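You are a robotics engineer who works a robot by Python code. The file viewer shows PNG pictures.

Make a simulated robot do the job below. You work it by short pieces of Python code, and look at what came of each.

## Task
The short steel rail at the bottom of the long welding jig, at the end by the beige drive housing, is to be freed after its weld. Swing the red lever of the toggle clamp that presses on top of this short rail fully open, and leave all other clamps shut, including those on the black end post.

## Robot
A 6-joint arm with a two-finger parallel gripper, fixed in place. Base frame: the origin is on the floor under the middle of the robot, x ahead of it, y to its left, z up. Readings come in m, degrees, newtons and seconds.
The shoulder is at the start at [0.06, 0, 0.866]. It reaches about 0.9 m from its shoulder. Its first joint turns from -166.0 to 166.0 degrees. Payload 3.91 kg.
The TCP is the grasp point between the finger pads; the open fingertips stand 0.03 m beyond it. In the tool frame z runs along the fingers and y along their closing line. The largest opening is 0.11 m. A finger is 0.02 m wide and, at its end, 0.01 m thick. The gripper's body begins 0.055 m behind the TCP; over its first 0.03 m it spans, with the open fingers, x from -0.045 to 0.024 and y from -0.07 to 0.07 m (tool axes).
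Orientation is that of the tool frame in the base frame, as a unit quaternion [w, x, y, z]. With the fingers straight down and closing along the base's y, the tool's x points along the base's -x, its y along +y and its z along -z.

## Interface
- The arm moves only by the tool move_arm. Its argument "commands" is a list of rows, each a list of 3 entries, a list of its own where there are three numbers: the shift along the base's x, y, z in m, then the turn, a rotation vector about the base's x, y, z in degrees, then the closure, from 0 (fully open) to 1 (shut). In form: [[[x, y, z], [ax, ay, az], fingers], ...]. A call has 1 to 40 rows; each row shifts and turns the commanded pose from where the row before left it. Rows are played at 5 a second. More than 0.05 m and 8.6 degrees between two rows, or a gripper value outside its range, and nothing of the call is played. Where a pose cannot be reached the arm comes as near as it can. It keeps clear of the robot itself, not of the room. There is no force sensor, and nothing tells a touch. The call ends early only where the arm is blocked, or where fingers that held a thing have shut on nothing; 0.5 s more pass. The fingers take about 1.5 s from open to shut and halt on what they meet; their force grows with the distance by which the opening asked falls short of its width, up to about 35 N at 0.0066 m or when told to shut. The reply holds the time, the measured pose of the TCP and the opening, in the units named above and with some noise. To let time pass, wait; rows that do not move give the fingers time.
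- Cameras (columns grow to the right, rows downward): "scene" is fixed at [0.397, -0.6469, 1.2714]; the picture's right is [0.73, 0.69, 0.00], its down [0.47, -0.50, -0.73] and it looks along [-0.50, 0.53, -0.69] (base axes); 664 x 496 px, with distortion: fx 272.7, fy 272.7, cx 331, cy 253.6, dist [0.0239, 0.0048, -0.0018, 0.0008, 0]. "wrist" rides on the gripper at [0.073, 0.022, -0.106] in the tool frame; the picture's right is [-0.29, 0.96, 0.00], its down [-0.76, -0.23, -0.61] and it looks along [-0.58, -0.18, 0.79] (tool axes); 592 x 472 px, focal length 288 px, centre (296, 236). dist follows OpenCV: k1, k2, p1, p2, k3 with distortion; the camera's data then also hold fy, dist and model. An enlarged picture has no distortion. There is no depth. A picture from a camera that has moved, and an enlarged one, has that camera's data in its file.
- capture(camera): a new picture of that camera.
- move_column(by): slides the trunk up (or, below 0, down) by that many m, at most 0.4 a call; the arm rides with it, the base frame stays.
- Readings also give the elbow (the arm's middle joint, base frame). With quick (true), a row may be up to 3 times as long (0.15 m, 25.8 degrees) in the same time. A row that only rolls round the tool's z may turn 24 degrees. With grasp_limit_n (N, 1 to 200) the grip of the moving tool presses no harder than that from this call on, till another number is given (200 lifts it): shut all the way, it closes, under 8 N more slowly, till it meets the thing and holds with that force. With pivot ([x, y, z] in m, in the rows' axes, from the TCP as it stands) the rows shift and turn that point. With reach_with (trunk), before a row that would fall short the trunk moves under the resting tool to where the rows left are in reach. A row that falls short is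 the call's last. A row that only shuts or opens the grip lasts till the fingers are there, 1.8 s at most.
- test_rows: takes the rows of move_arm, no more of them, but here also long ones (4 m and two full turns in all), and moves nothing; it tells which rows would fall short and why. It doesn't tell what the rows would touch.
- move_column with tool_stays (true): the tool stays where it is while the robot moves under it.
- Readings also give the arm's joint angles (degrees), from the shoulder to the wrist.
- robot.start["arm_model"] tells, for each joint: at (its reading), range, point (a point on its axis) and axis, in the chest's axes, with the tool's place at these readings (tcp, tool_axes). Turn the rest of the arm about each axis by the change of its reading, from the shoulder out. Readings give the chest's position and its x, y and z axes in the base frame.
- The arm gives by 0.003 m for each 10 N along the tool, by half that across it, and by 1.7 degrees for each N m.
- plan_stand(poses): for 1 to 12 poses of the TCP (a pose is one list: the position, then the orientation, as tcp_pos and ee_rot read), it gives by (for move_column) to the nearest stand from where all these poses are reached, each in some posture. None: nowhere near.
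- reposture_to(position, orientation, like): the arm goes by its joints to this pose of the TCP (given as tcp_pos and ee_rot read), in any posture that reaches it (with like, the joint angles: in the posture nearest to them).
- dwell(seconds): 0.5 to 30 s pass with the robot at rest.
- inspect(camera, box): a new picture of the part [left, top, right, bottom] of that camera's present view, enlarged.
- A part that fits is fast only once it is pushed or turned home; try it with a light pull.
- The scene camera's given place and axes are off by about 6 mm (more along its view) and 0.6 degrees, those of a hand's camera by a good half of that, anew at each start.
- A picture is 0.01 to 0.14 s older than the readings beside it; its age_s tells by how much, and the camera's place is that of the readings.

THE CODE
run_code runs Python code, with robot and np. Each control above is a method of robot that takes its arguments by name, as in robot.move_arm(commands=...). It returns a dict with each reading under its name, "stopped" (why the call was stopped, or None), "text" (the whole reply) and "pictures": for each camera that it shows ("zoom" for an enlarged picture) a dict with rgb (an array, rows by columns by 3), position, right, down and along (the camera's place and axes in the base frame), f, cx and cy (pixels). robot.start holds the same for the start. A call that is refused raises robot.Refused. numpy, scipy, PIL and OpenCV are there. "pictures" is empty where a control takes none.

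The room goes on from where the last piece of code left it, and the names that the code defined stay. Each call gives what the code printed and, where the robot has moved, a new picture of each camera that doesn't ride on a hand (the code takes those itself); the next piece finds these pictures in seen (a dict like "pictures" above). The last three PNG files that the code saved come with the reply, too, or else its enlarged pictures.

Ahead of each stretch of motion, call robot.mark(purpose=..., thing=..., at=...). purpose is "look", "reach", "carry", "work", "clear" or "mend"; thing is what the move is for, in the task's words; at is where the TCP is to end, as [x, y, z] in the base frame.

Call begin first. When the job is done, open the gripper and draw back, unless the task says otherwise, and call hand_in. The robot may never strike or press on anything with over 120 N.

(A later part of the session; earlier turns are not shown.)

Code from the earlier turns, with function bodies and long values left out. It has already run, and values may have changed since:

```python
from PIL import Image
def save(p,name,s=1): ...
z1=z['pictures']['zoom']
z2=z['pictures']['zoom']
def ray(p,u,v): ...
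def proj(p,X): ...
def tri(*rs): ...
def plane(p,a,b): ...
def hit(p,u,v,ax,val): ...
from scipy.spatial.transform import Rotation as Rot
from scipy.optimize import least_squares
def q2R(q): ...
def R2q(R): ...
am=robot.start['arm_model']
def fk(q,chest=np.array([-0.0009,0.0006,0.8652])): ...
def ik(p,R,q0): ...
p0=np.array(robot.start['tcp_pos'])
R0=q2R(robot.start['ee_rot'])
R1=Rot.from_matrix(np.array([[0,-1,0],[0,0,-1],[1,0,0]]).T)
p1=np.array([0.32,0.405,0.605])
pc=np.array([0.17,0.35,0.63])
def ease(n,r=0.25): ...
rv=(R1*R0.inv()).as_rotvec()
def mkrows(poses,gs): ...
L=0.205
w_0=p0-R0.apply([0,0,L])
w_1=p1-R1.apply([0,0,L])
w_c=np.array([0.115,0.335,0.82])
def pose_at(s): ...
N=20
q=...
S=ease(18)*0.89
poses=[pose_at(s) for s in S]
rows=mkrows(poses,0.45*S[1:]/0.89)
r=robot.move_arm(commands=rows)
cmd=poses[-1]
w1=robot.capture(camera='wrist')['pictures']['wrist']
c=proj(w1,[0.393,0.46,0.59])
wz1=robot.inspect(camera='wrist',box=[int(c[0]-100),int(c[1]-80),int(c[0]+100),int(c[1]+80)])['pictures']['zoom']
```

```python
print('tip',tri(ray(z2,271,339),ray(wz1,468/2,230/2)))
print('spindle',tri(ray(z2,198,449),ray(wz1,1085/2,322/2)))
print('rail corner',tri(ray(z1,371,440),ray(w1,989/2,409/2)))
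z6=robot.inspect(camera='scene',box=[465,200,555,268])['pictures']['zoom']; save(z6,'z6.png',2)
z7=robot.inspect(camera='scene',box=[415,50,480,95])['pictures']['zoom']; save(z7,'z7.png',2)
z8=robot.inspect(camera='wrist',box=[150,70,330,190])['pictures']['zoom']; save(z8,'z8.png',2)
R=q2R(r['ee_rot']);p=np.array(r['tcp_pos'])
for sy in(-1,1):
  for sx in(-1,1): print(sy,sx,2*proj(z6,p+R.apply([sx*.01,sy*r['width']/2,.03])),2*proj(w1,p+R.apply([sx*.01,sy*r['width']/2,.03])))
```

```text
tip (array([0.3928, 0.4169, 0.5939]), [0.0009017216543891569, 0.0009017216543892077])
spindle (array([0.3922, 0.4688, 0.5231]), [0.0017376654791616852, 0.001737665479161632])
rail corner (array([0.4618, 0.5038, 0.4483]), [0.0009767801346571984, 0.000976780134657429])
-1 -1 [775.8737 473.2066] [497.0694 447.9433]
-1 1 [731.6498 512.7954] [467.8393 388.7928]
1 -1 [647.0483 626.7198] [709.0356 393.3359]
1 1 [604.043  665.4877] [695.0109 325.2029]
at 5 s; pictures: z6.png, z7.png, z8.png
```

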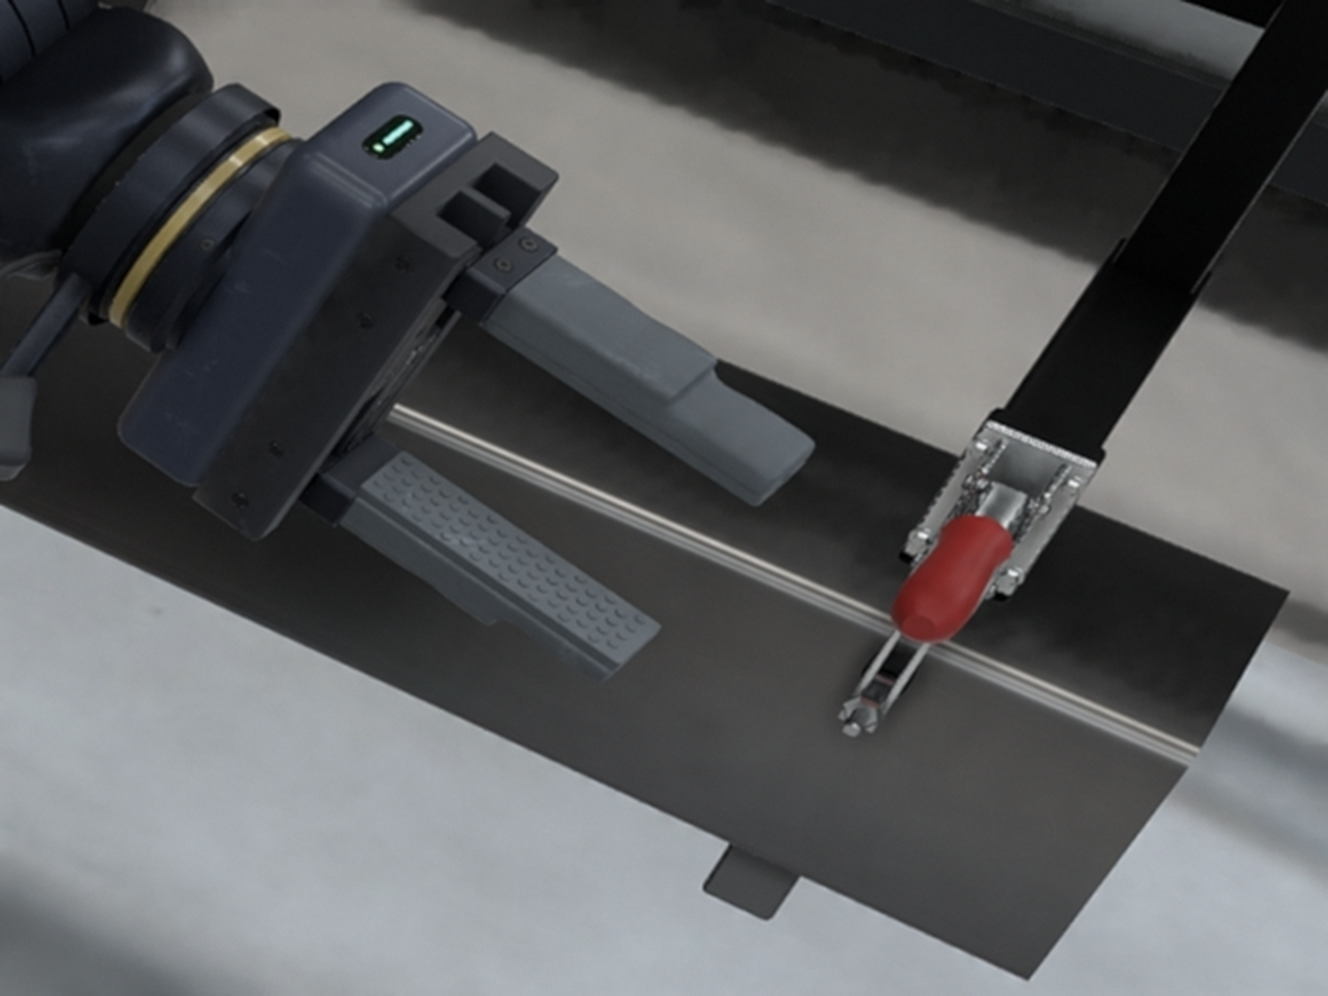

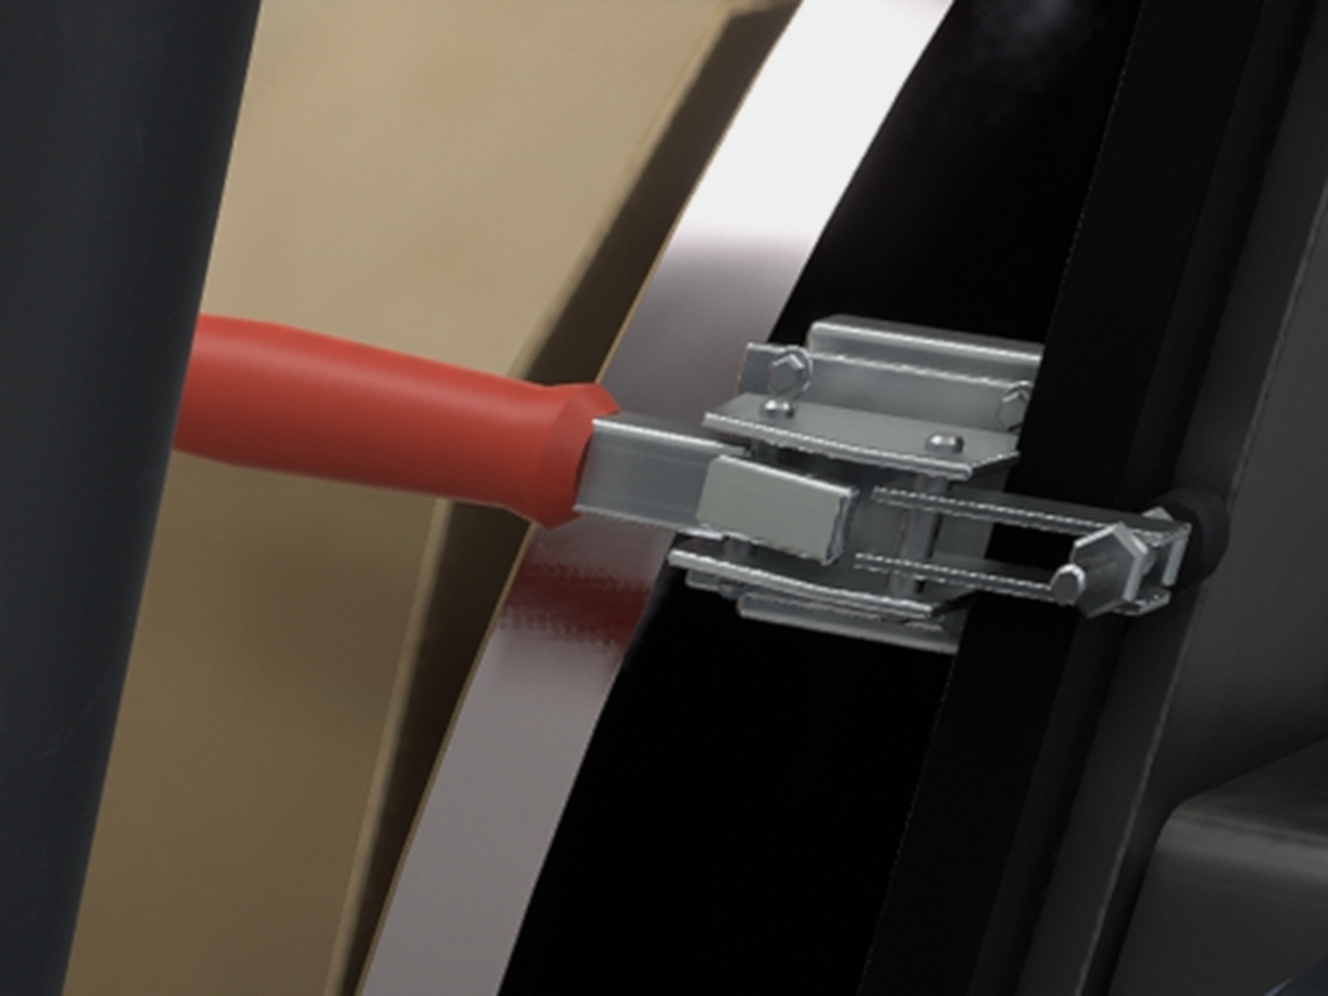

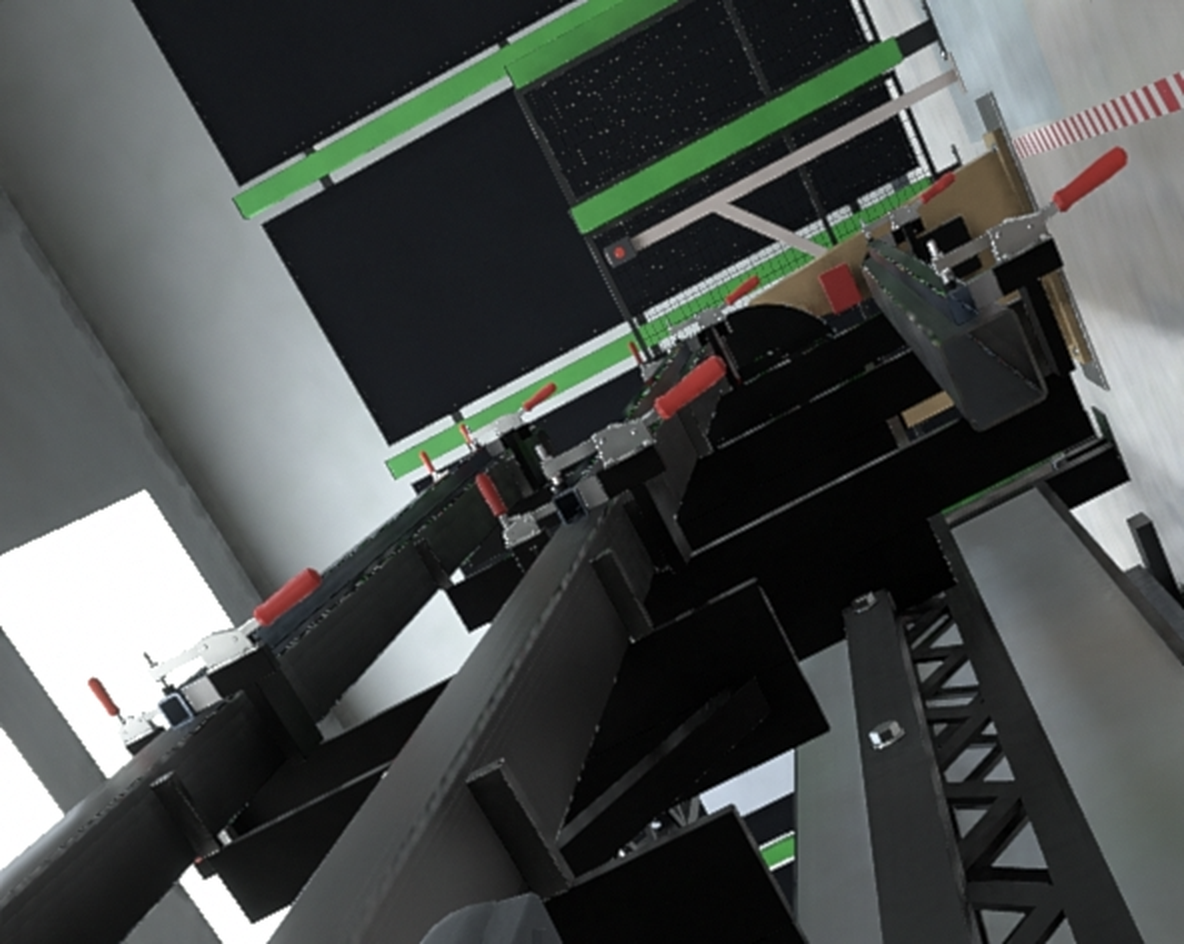

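```python
def line(a,b,n,r=0.3):
    rv=(b[1]*a[1].inv()).as_rotvec()
    return [(a[0]+(b[0]-a[0])*s,Rot.from_rotvec(rv*s)*a[1]) for s in ease(n,r)]
tgt=(np.array([0.332,0.430,0.595]),R1)
poses=line(cmd,tgt,6);rows=mkrows(poses,[0.45]*6)
robot.mark(purpose='reach',thing='red lever of the toggle clamp on the short rail',at=tgt[0].tolist())
r=robot.move_arm(commands=rows);print(r['text']);cmd=poses[-1]
w2=robot.capture(camera='wrist')['pictures']['wrist'];save(w2,'w2.png',2)
c=proj(w2,[0.391,0.47,0.585]);print(c)
wz2=robot.inspect(camera='wrist',box=[int(c[0]-85),int(c[1]-68),int(c[0]+85),int(c[1]+68)])['pictures']['zoom'];save(wz2,'wz2.png',2)
import cv2
def rect(p,x,name,yr=(0.39,0.54),zr=(0.50,0.71),s=5000):
    ys=np.arange(yr[0],yr[1],1/s);zs=np.arange(zr[1],zr[0],-1/s)
    Y,Z=np.meshgrid(ys,zs);D=np.stack([np.full_like(Y,x),Y,Z],-1)-p['position']
    a=D@p['along'];u=p['cx']+p['f']*(D@p['right'])/a;v=p['cy']+p['f']*(D@p['down'])/a
    im=cv2.remap(p['rgb'],(u-.5).astype('f4'),(v-.5).astype('f4'),cv2.INTER_CUBIC).copy()
    for y in np.arange(yr[0],yr[1],0.01):
        cv2.putText(im,'%.2f'%y,(int((y-yr[0])*s)-14,12),0,0.38,(255,255,0),1)
        for z in np.arange(zr[0],zr[1],0.01):
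            cv2.circle(im,(int(round((y-yr[0])*s)),int(round((zr[1]-z)*s))),1,(0,255,255),-1)
    for z in np.arange(zr[0],zr[1],0.01): cv2.putText(im,'%.2f'%z,(2,int((zr[1]-z)*s)+4),0,0.38,(255,255,0),1)
    Image.fromarray(im).save(name)
rect(wz2,0.390,'r2.png')
```

```text
time: 6.2
tcp_pos: [0.3328, 0.4278, 0.5946]
ee_rot: [-0.499, 0.502, -0.498, 0.501]
width: 0.0609
joint angles: [-80.9, 85.2, 0.0, 77.5, -98.7, 87.2, 72.7]
elbow: [0.1174, 0.356, 0.927]
joints allow a turn about the tool's z of: [100.0, -240.0]
trunk travel left (down, up): [-0.306, 0.284]
chest position: [-0.0009, 0.0013, 0.8665]
chest axes: [[1.0, 0.0, 0.0], [0.0, 1.0, -0.0018], [0.0, 0.0018, 1.0]]
[326.7944 223.9843]
at 6 s; pictures: scene, w2.png, wz2.png, r2.png
```

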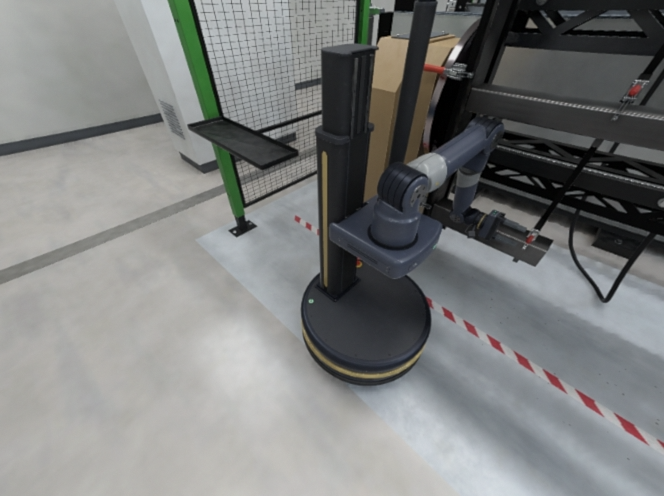

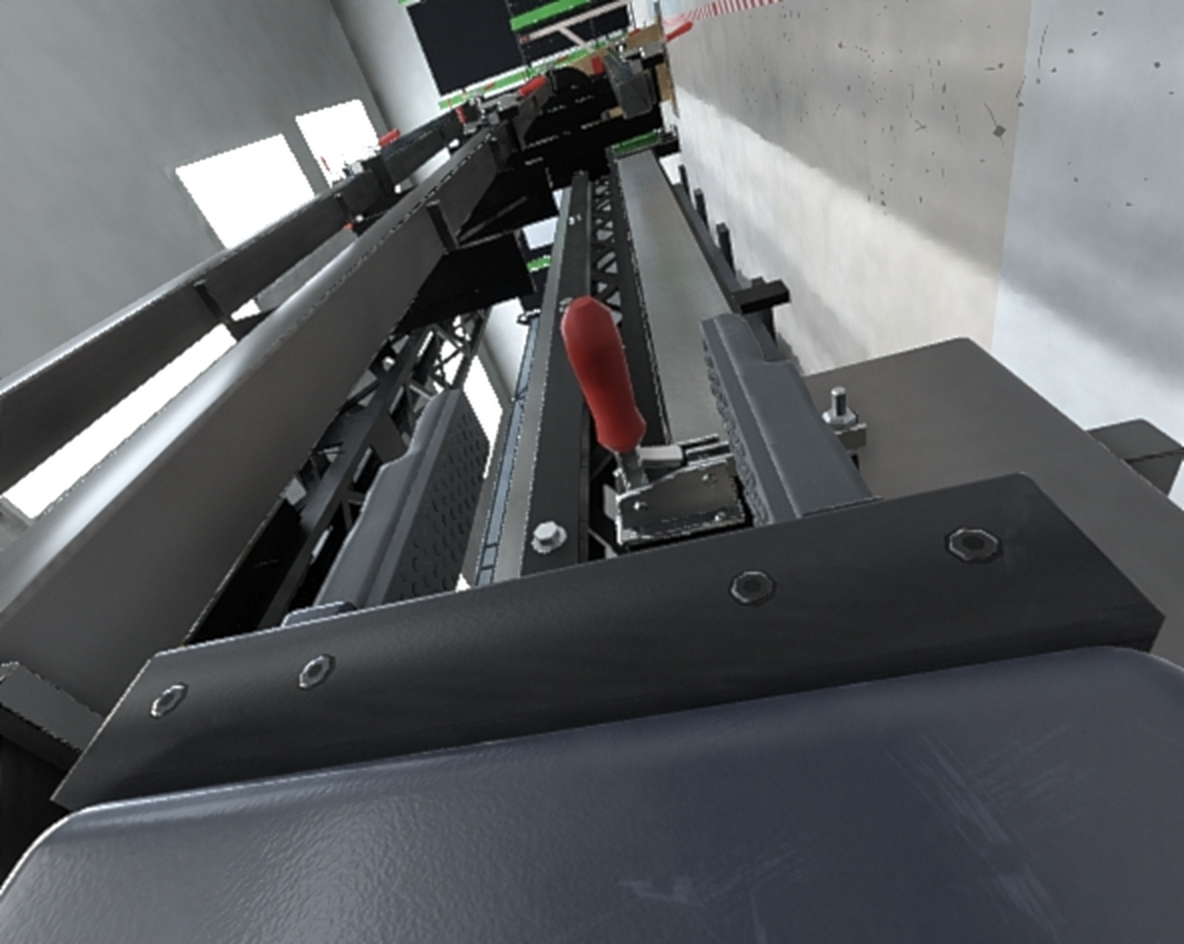

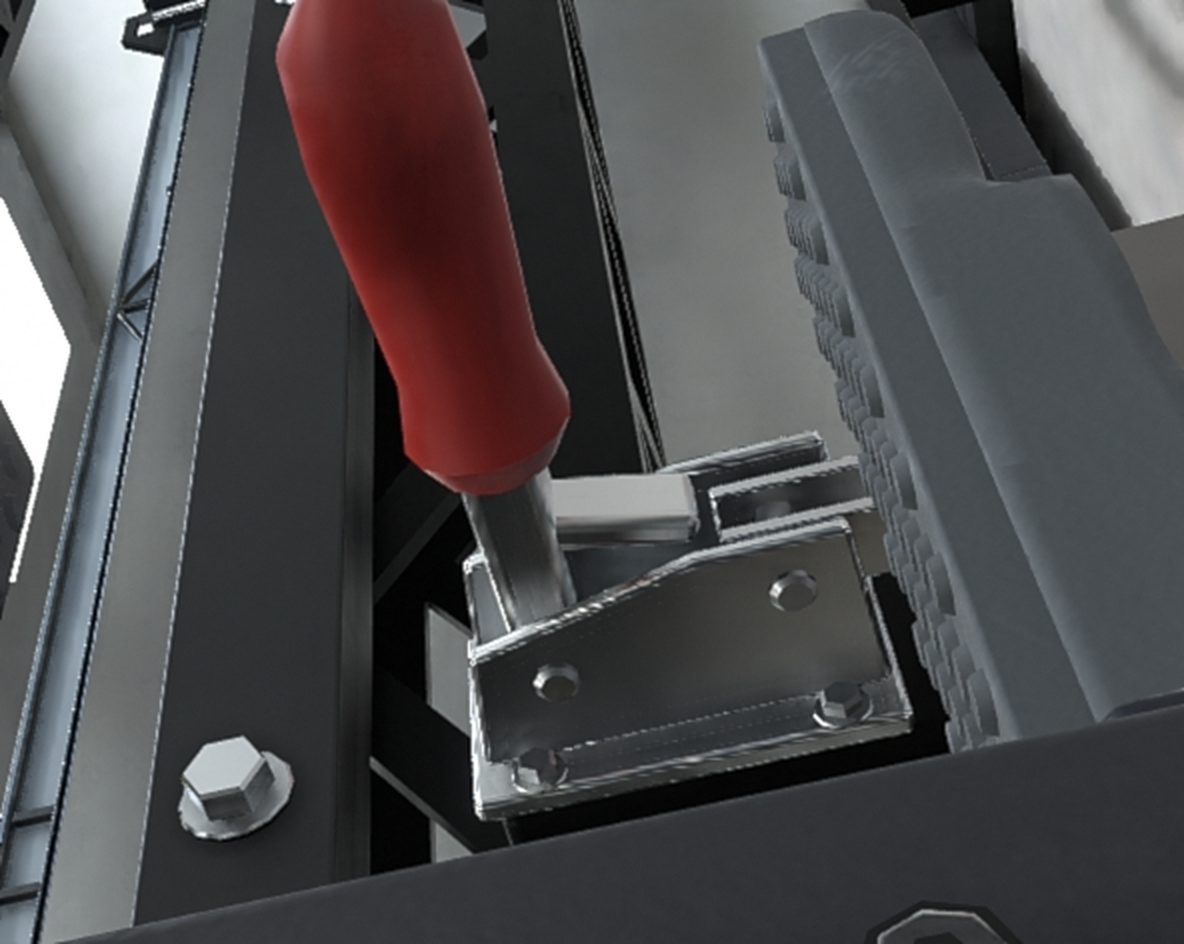

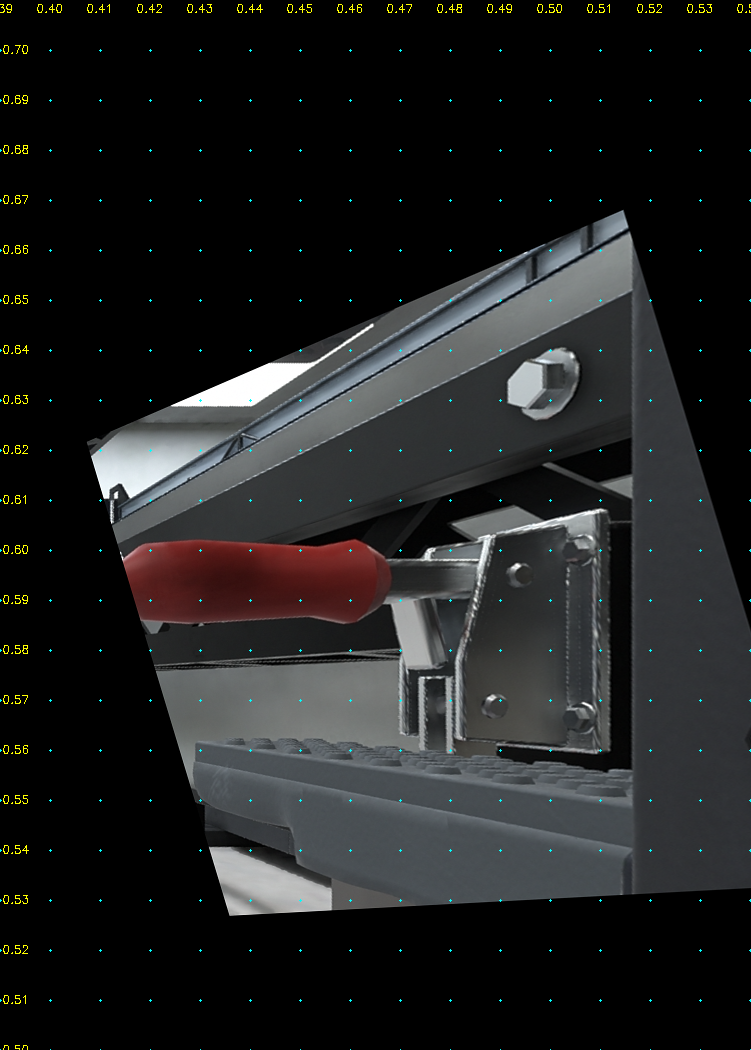

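```python
print('rivet',tri(ray(z2,323,181),ray(wz2,558/2,683/2)),hit(wz2,558/2,683/2,0,0.381))
print('plate corner',tri(ray(z2,347,118),ray(wz2,478/2,808/2)))
print('bolt',tri(ray(z2,270,245),ray(wz2,838/2,690/2)))
print('tip',tri(ray(z2,271,339),ray(w2,581/2,299/2)),tri(ray(wz1,468/2,230/2),ray(w2,581/2,299/2)))
print('sp',tri(ray(z2,198,449),ray(w2,838/2,390/2)),tri(ray(wz1,1085/2,322/2),ray(w2,838/2,390/2)))
print('arm rivet',hit(wz2,794/2,592/2,0,0.382))
H=np.array([0.390,0.4875,0.594])
def arc(a,rad=0.057,x=0.378):
    Rx=Rot.from_rotvec([-np.radians(a),0,0])
    return np.array([x,H[1],H[2]])+Rx.apply([0,-rad,0]),Rx*R1
q=np.array(r['joint angles'],float)
for a in (0,30,60,90,100):
    p,R=arc(a);q=ik(p,R,q);pts=fk(q)[2];print(a,p,q.round(),pts[3],pts[4],pts[5])
poses=[cmd]+[arc(a) for a in range(0,101,5)]
print(robot.test_rows(commands=mkrows(poses,[.45]*40))['text'])
z6=robot.inspect(camera='scene',box=[430,150,590,270])['pictures']['zoom']; save(z6,'z6.png',2)
```

```text
rivet (array([0.3837, 0.4889, 0.5944]), [0.00041880364748181256, 0.000418803647481994]) [0.381  0.4862 0.5937]
plate corner (array([0.3806, 0.5004, 0.606 ]), [0.0001151125568360566, 0.00011511255683589031])
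bolt (array([0.3815, 0.4966, 0.5676]), [0.0009302693909342919, 0.0009302693909343553])
tip (array([0.3931, 0.4145, 0.5948]), [0.001526656968048583, 0.0015266569680485605]) (array([0.3858, 0.4117, 0.5932]), [0.0008950044527653047, 0.0008950044527651943])
sp (array([0.3923, 0.4669, 0.5243]), [0.0017335849042214707, 0.0017335849042216358]) (array([0.3816, 0.4588, 0.5264]), [0.000225407240165675, 0.00022540724016569758])
arm rivet [0.382  0.4823 0.569 ]
0 [0.378  0.4305 0.594 ] [ -75.   86.    0.   74. -104.   85.   71.] [0.1516 0.3488 0.9205] [0.1535 0.3563 0.8092] [0.173  0.4305 0.594 ]
30 [0.378  0.4381 0.6225] [ -75.   82.   -0.   76. -104.   85.   39.] [0.1489 0.3446 0.9456] [0.1518 0.3561 0.8346] [0.173  0.4381 0.6224]
60 [0.378  0.459  0.6434] [ -76.   80.   -0.   74. -103.   84.    5.] [0.1443 0.3425 0.9585] [0.1491 0.3619 0.8487] [0.173  0.459  0.6433]
90 [0.378  0.4875 0.651 ] [ -77.   81.    0.   69. -101.   83.  -30.] [0.1398 0.3446 0.9547] [0.1465 0.3732 0.847 ] [0.173  0.4874 0.6509]
100 [0.378  0.4974 0.6501] [ -77.   81.    0.   66. -101.   83.  -42.] [0.1386 0.3461 0.9496] [0.1458 0.3777 0.8428] [0.173  0.4973 0.6501]
every row is in reach
at 6 s; pictures: scene, z6.png
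```

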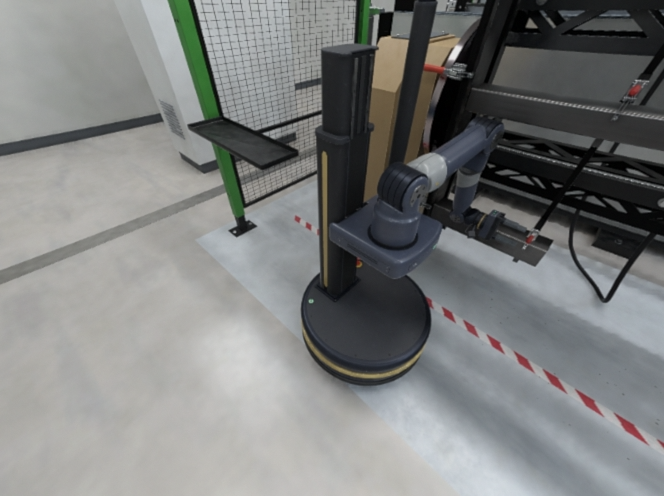

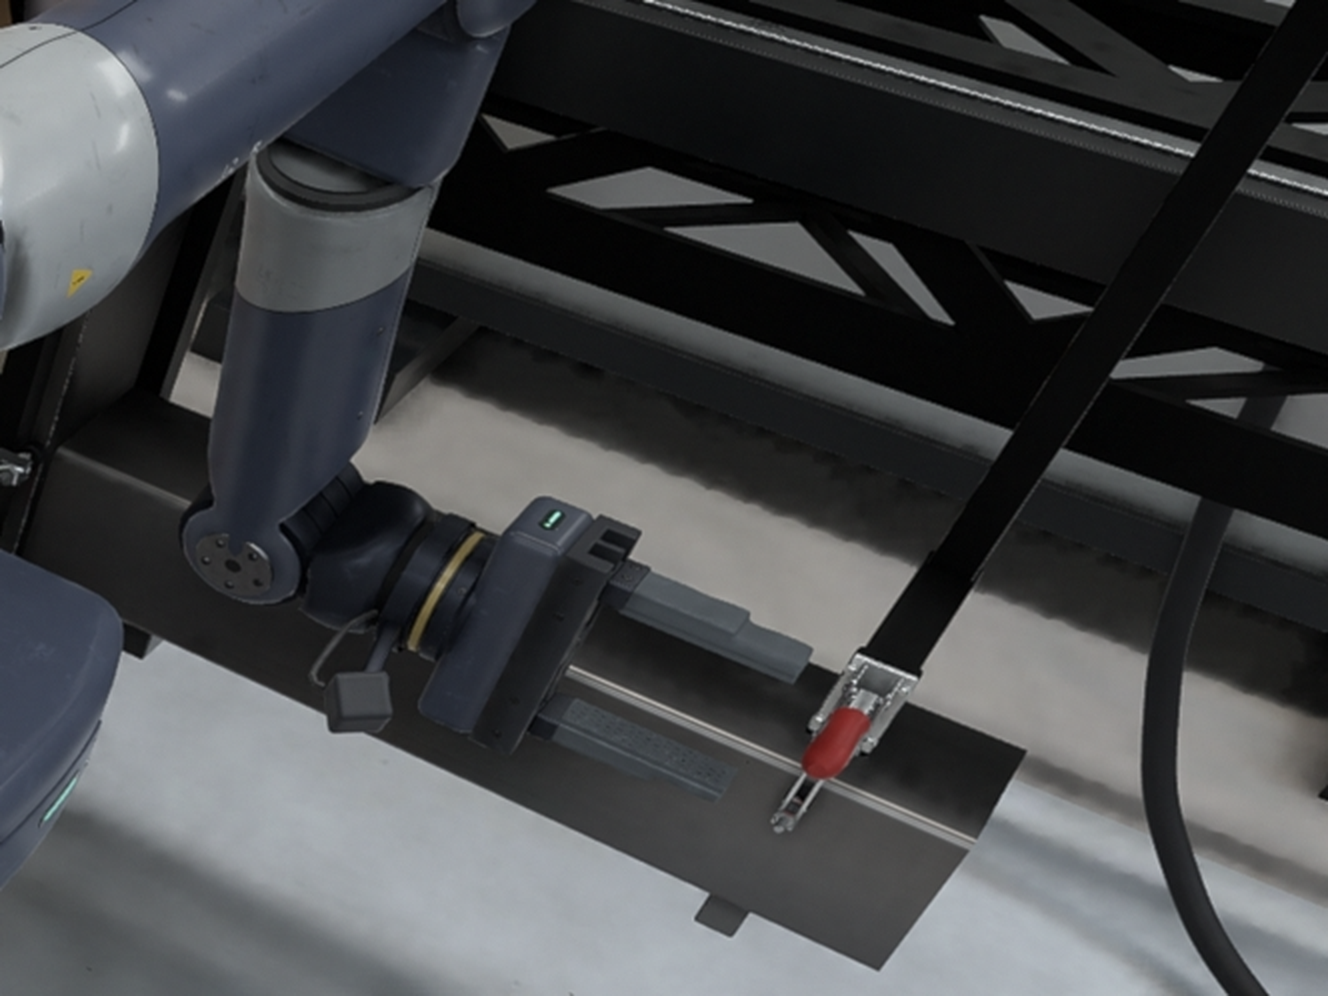

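```python
cmd=(cmd[0]+np.array([0.0005,-0.0017,0]),cmd[1])
H=np.array([0.390,0.4865,0.594])
RAD=0.0575
poses=line(cmd,arc(0,RAD),5);rows=mkrows(poses,[0.48,0.53,0.58,0.64,0.7])+[[[0,0,0],[0,0,0],1.0]]
robot.mark(purpose='reach',thing='red lever of the toggle clamp on the short rail',at=poses[-1][0].tolist())
r=robot.move_arm(commands=rows,grasp_limit_n=22);print(r['text']);cmd=poses[-1]
def look(tag):
    wz=robot.inspect(camera='wrist',box=[190,110,430,300])['pictures']['zoom'];save(wz,'wz%s.png'%tag,2)
    rect(wz,0.390,'r%s.png'%tag)
    sz=robot.inspect(camera='scene',box=[500,200,570,255])['pictures']['zoom']; save(sz,'sz%s.png'%tag,2)
    return wz,sz
wz3,sz3=look('3')
```

```text
time: 8.5
tcp_pos: [0.3782, 0.4297, 0.5936]
ee_rot: [-0.499, 0.501, -0.5, 0.499]
width: 0.016
joint angles: [-75.1, 85.7, 0.0, 75.1, -104.0, 85.0, 71.4]
elbow: [0.1539, 0.3491, 0.9236]
joints allow a turn about the tool's z of: [100.0, -240.0]
trunk travel left (down, up): [-0.306, 0.284]
chest position: [-0.0006, 0.0014, 0.8664]
chest axes: [[1.0, -0.0001, -0.0003], [0.0001, 1.0, -0.0019], [0.0003, 0.0019, 1.0]]
at 9 s; pictures: scene, wz3.png, r3.png, sz3.png
```

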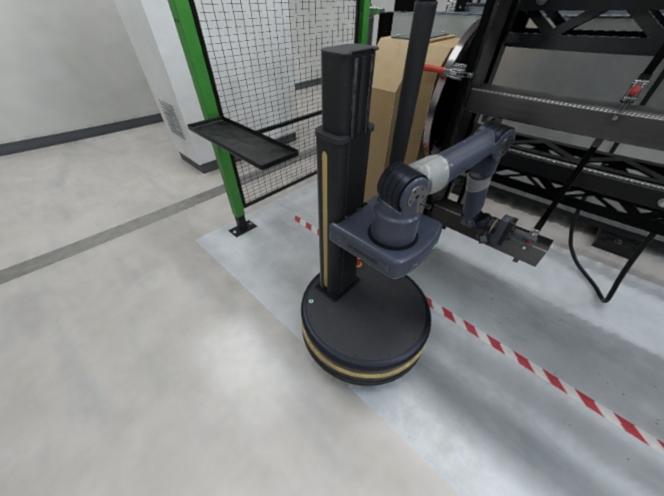

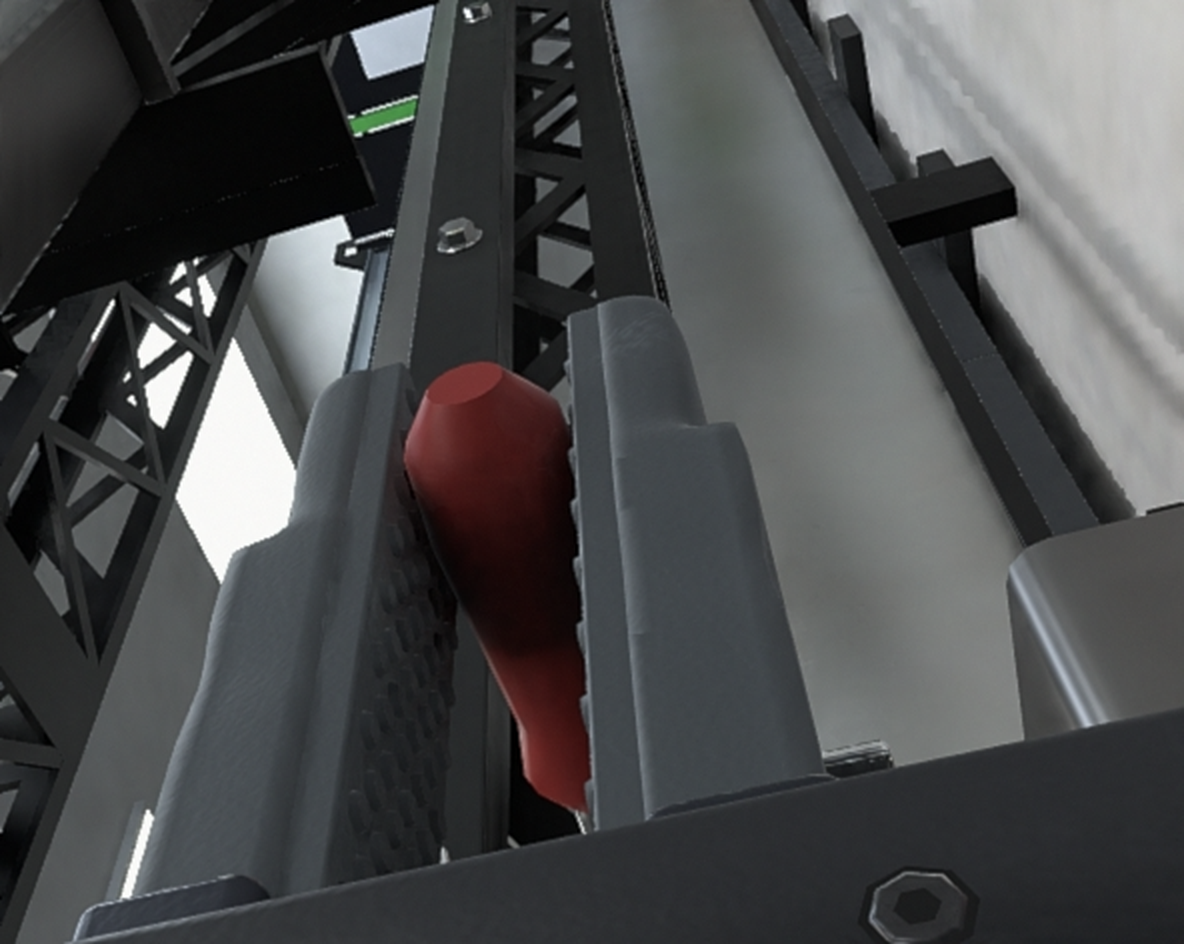

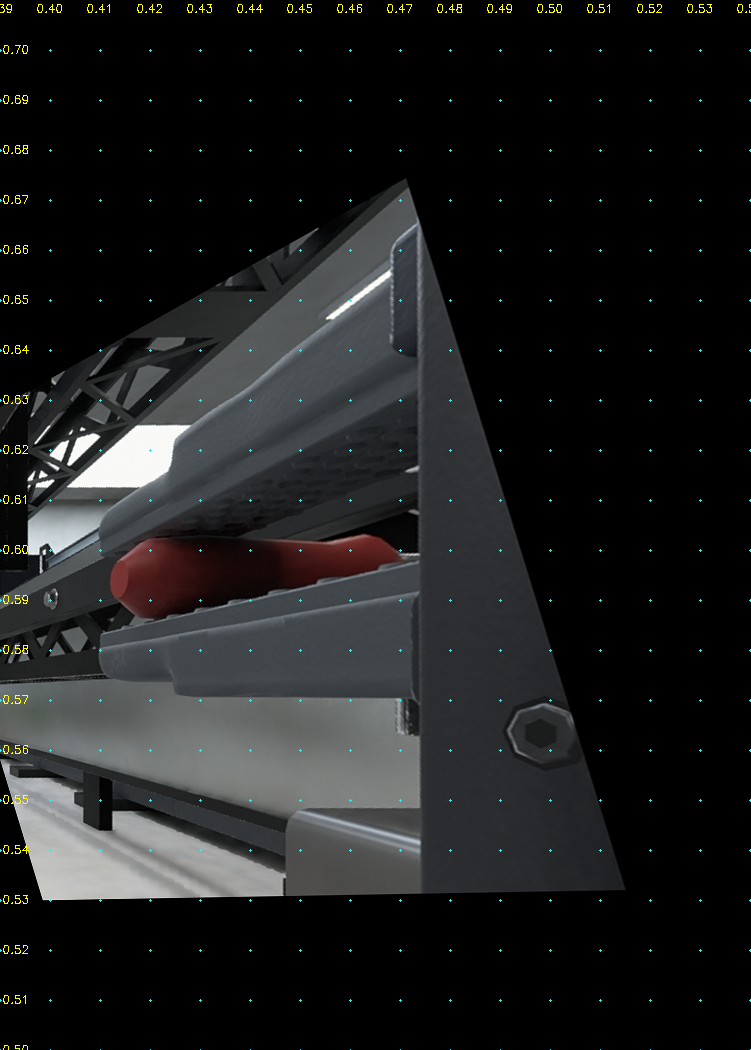

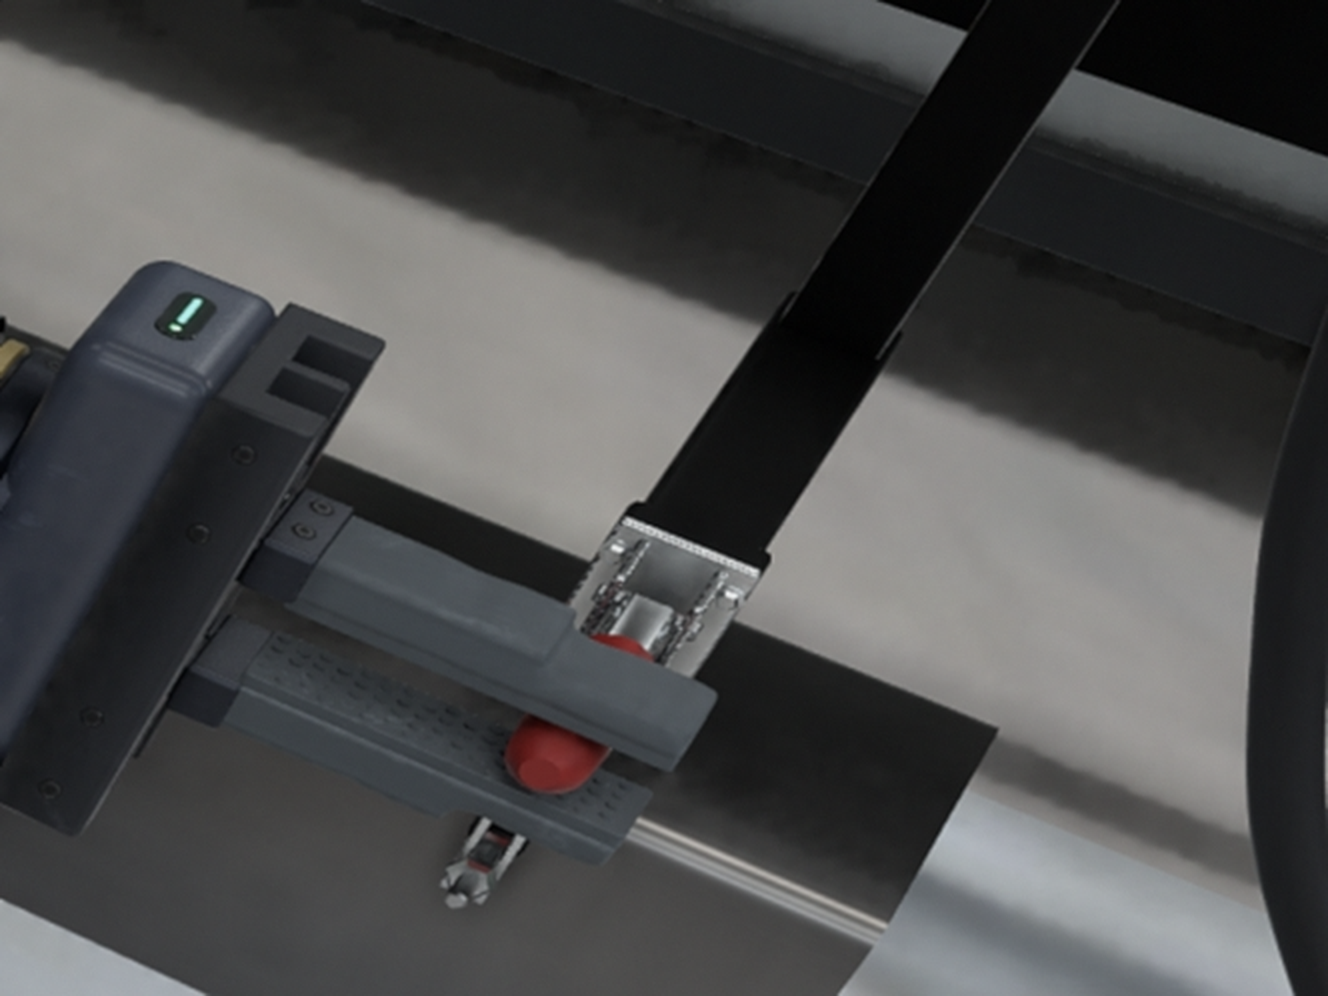

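```python
ang=0
def swing(a1,n):
    global cmd,ang,r
    poses=[cmd]+[arc(ang+(a1-ang)*s,RAD) for s in ease(n,0.25)[1:]]
    robot.mark(purpose='work',thing='red lever of the toggle clamp on the short rail',at=poses[-1][0].tolist())
    r=robot.move_arm(commands=mkrows(poses,[1.0]*n));cmd=poses[-1];ang=a1
    p=np.array(r['tcp_pos']);e=cmd[1].inv().apply(p-cmd[0]);er=np.degrees((cmd[1].inv()*q2R(r['ee_rot'])).as_rotvec())
    print(a1,'stopped',r['stopped'],p,'angle %.1f'%np.degrees(np.arctan2(p[2]-H[2],H[1]-p[1])),'err(tool mm)',(e*1000).round(1),'rot',er.round(1),'w',r['width'])
    return e,er
swing(45,10)
wz4,sz4=look('4')
```

```text
45 stopped None [0.3789 0.4467 0.633 ] angle 44.4 err(tool mm) [-1.8  0.6  0.9] rot [-0.4 -0.3 -0.2] w 0.016
at 11 s; pictures: scene, wz4.png, r4.png, sz4.png
```

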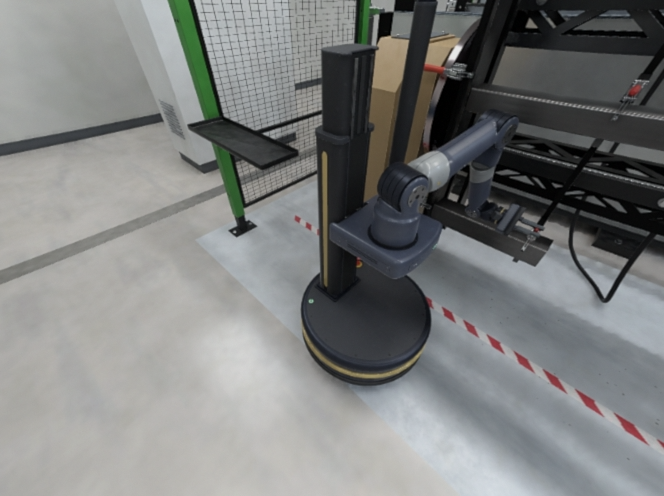

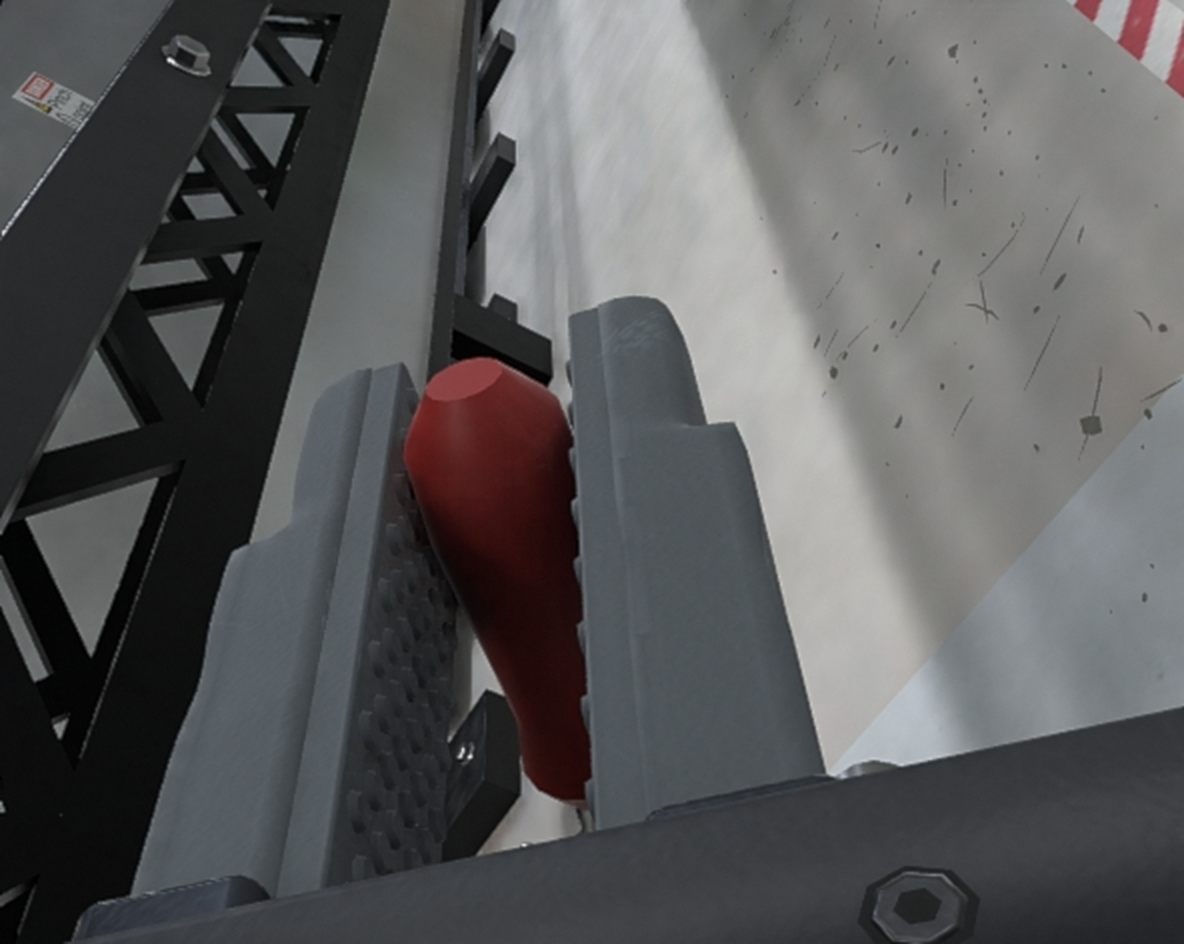

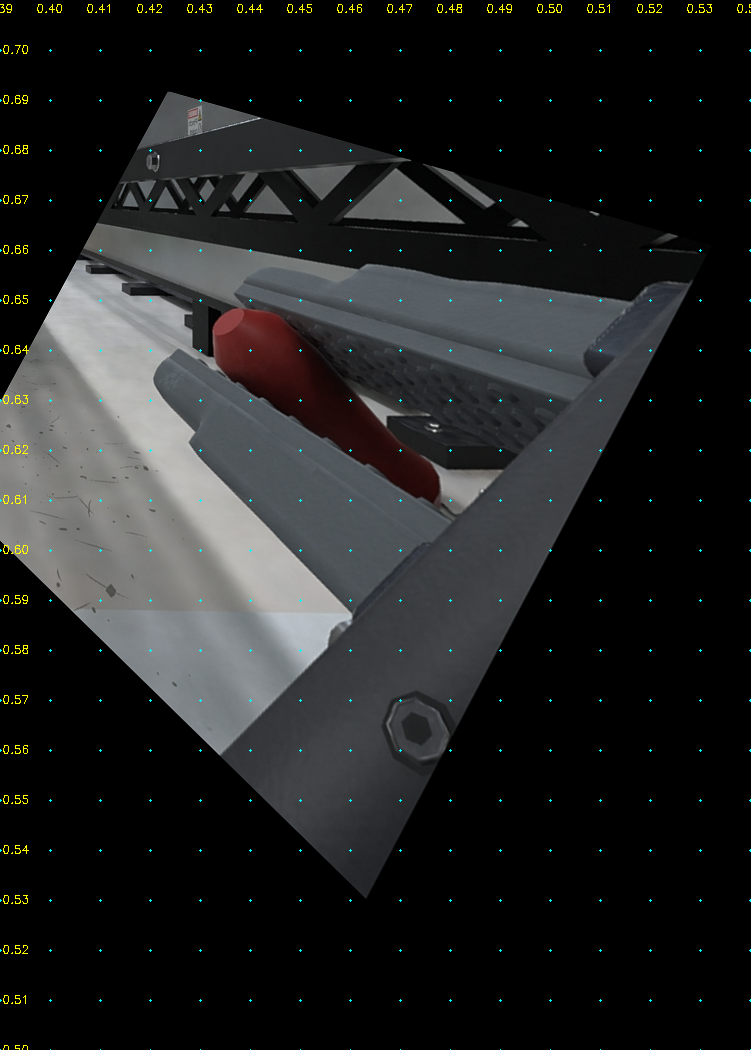

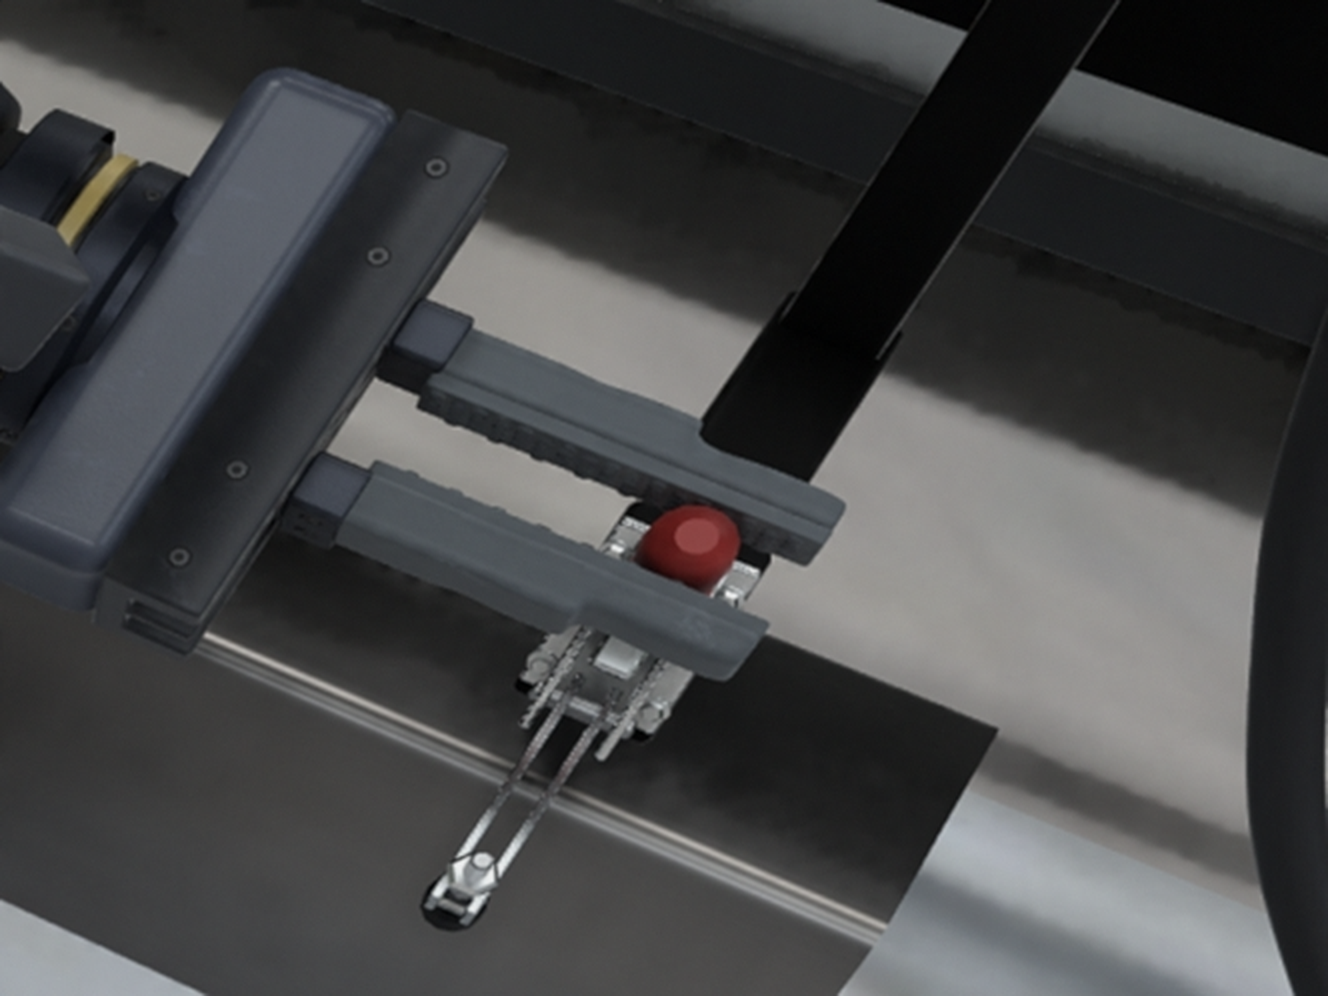

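```python
H=np.array([0.390,0.4873,0.5934])
e,er=swing(62,5)
wz5,sz5=look('5')
```

```text
62 stopped None [0.38   0.4601 0.6446] angle 62.0 err(tool mm) [ 0.5 -0.   2. ] rot [-0.4 -0.2 -0.2] w 0.016
at 12 s; pictures: scene, wz5.png, r5.png, sz5.png
```

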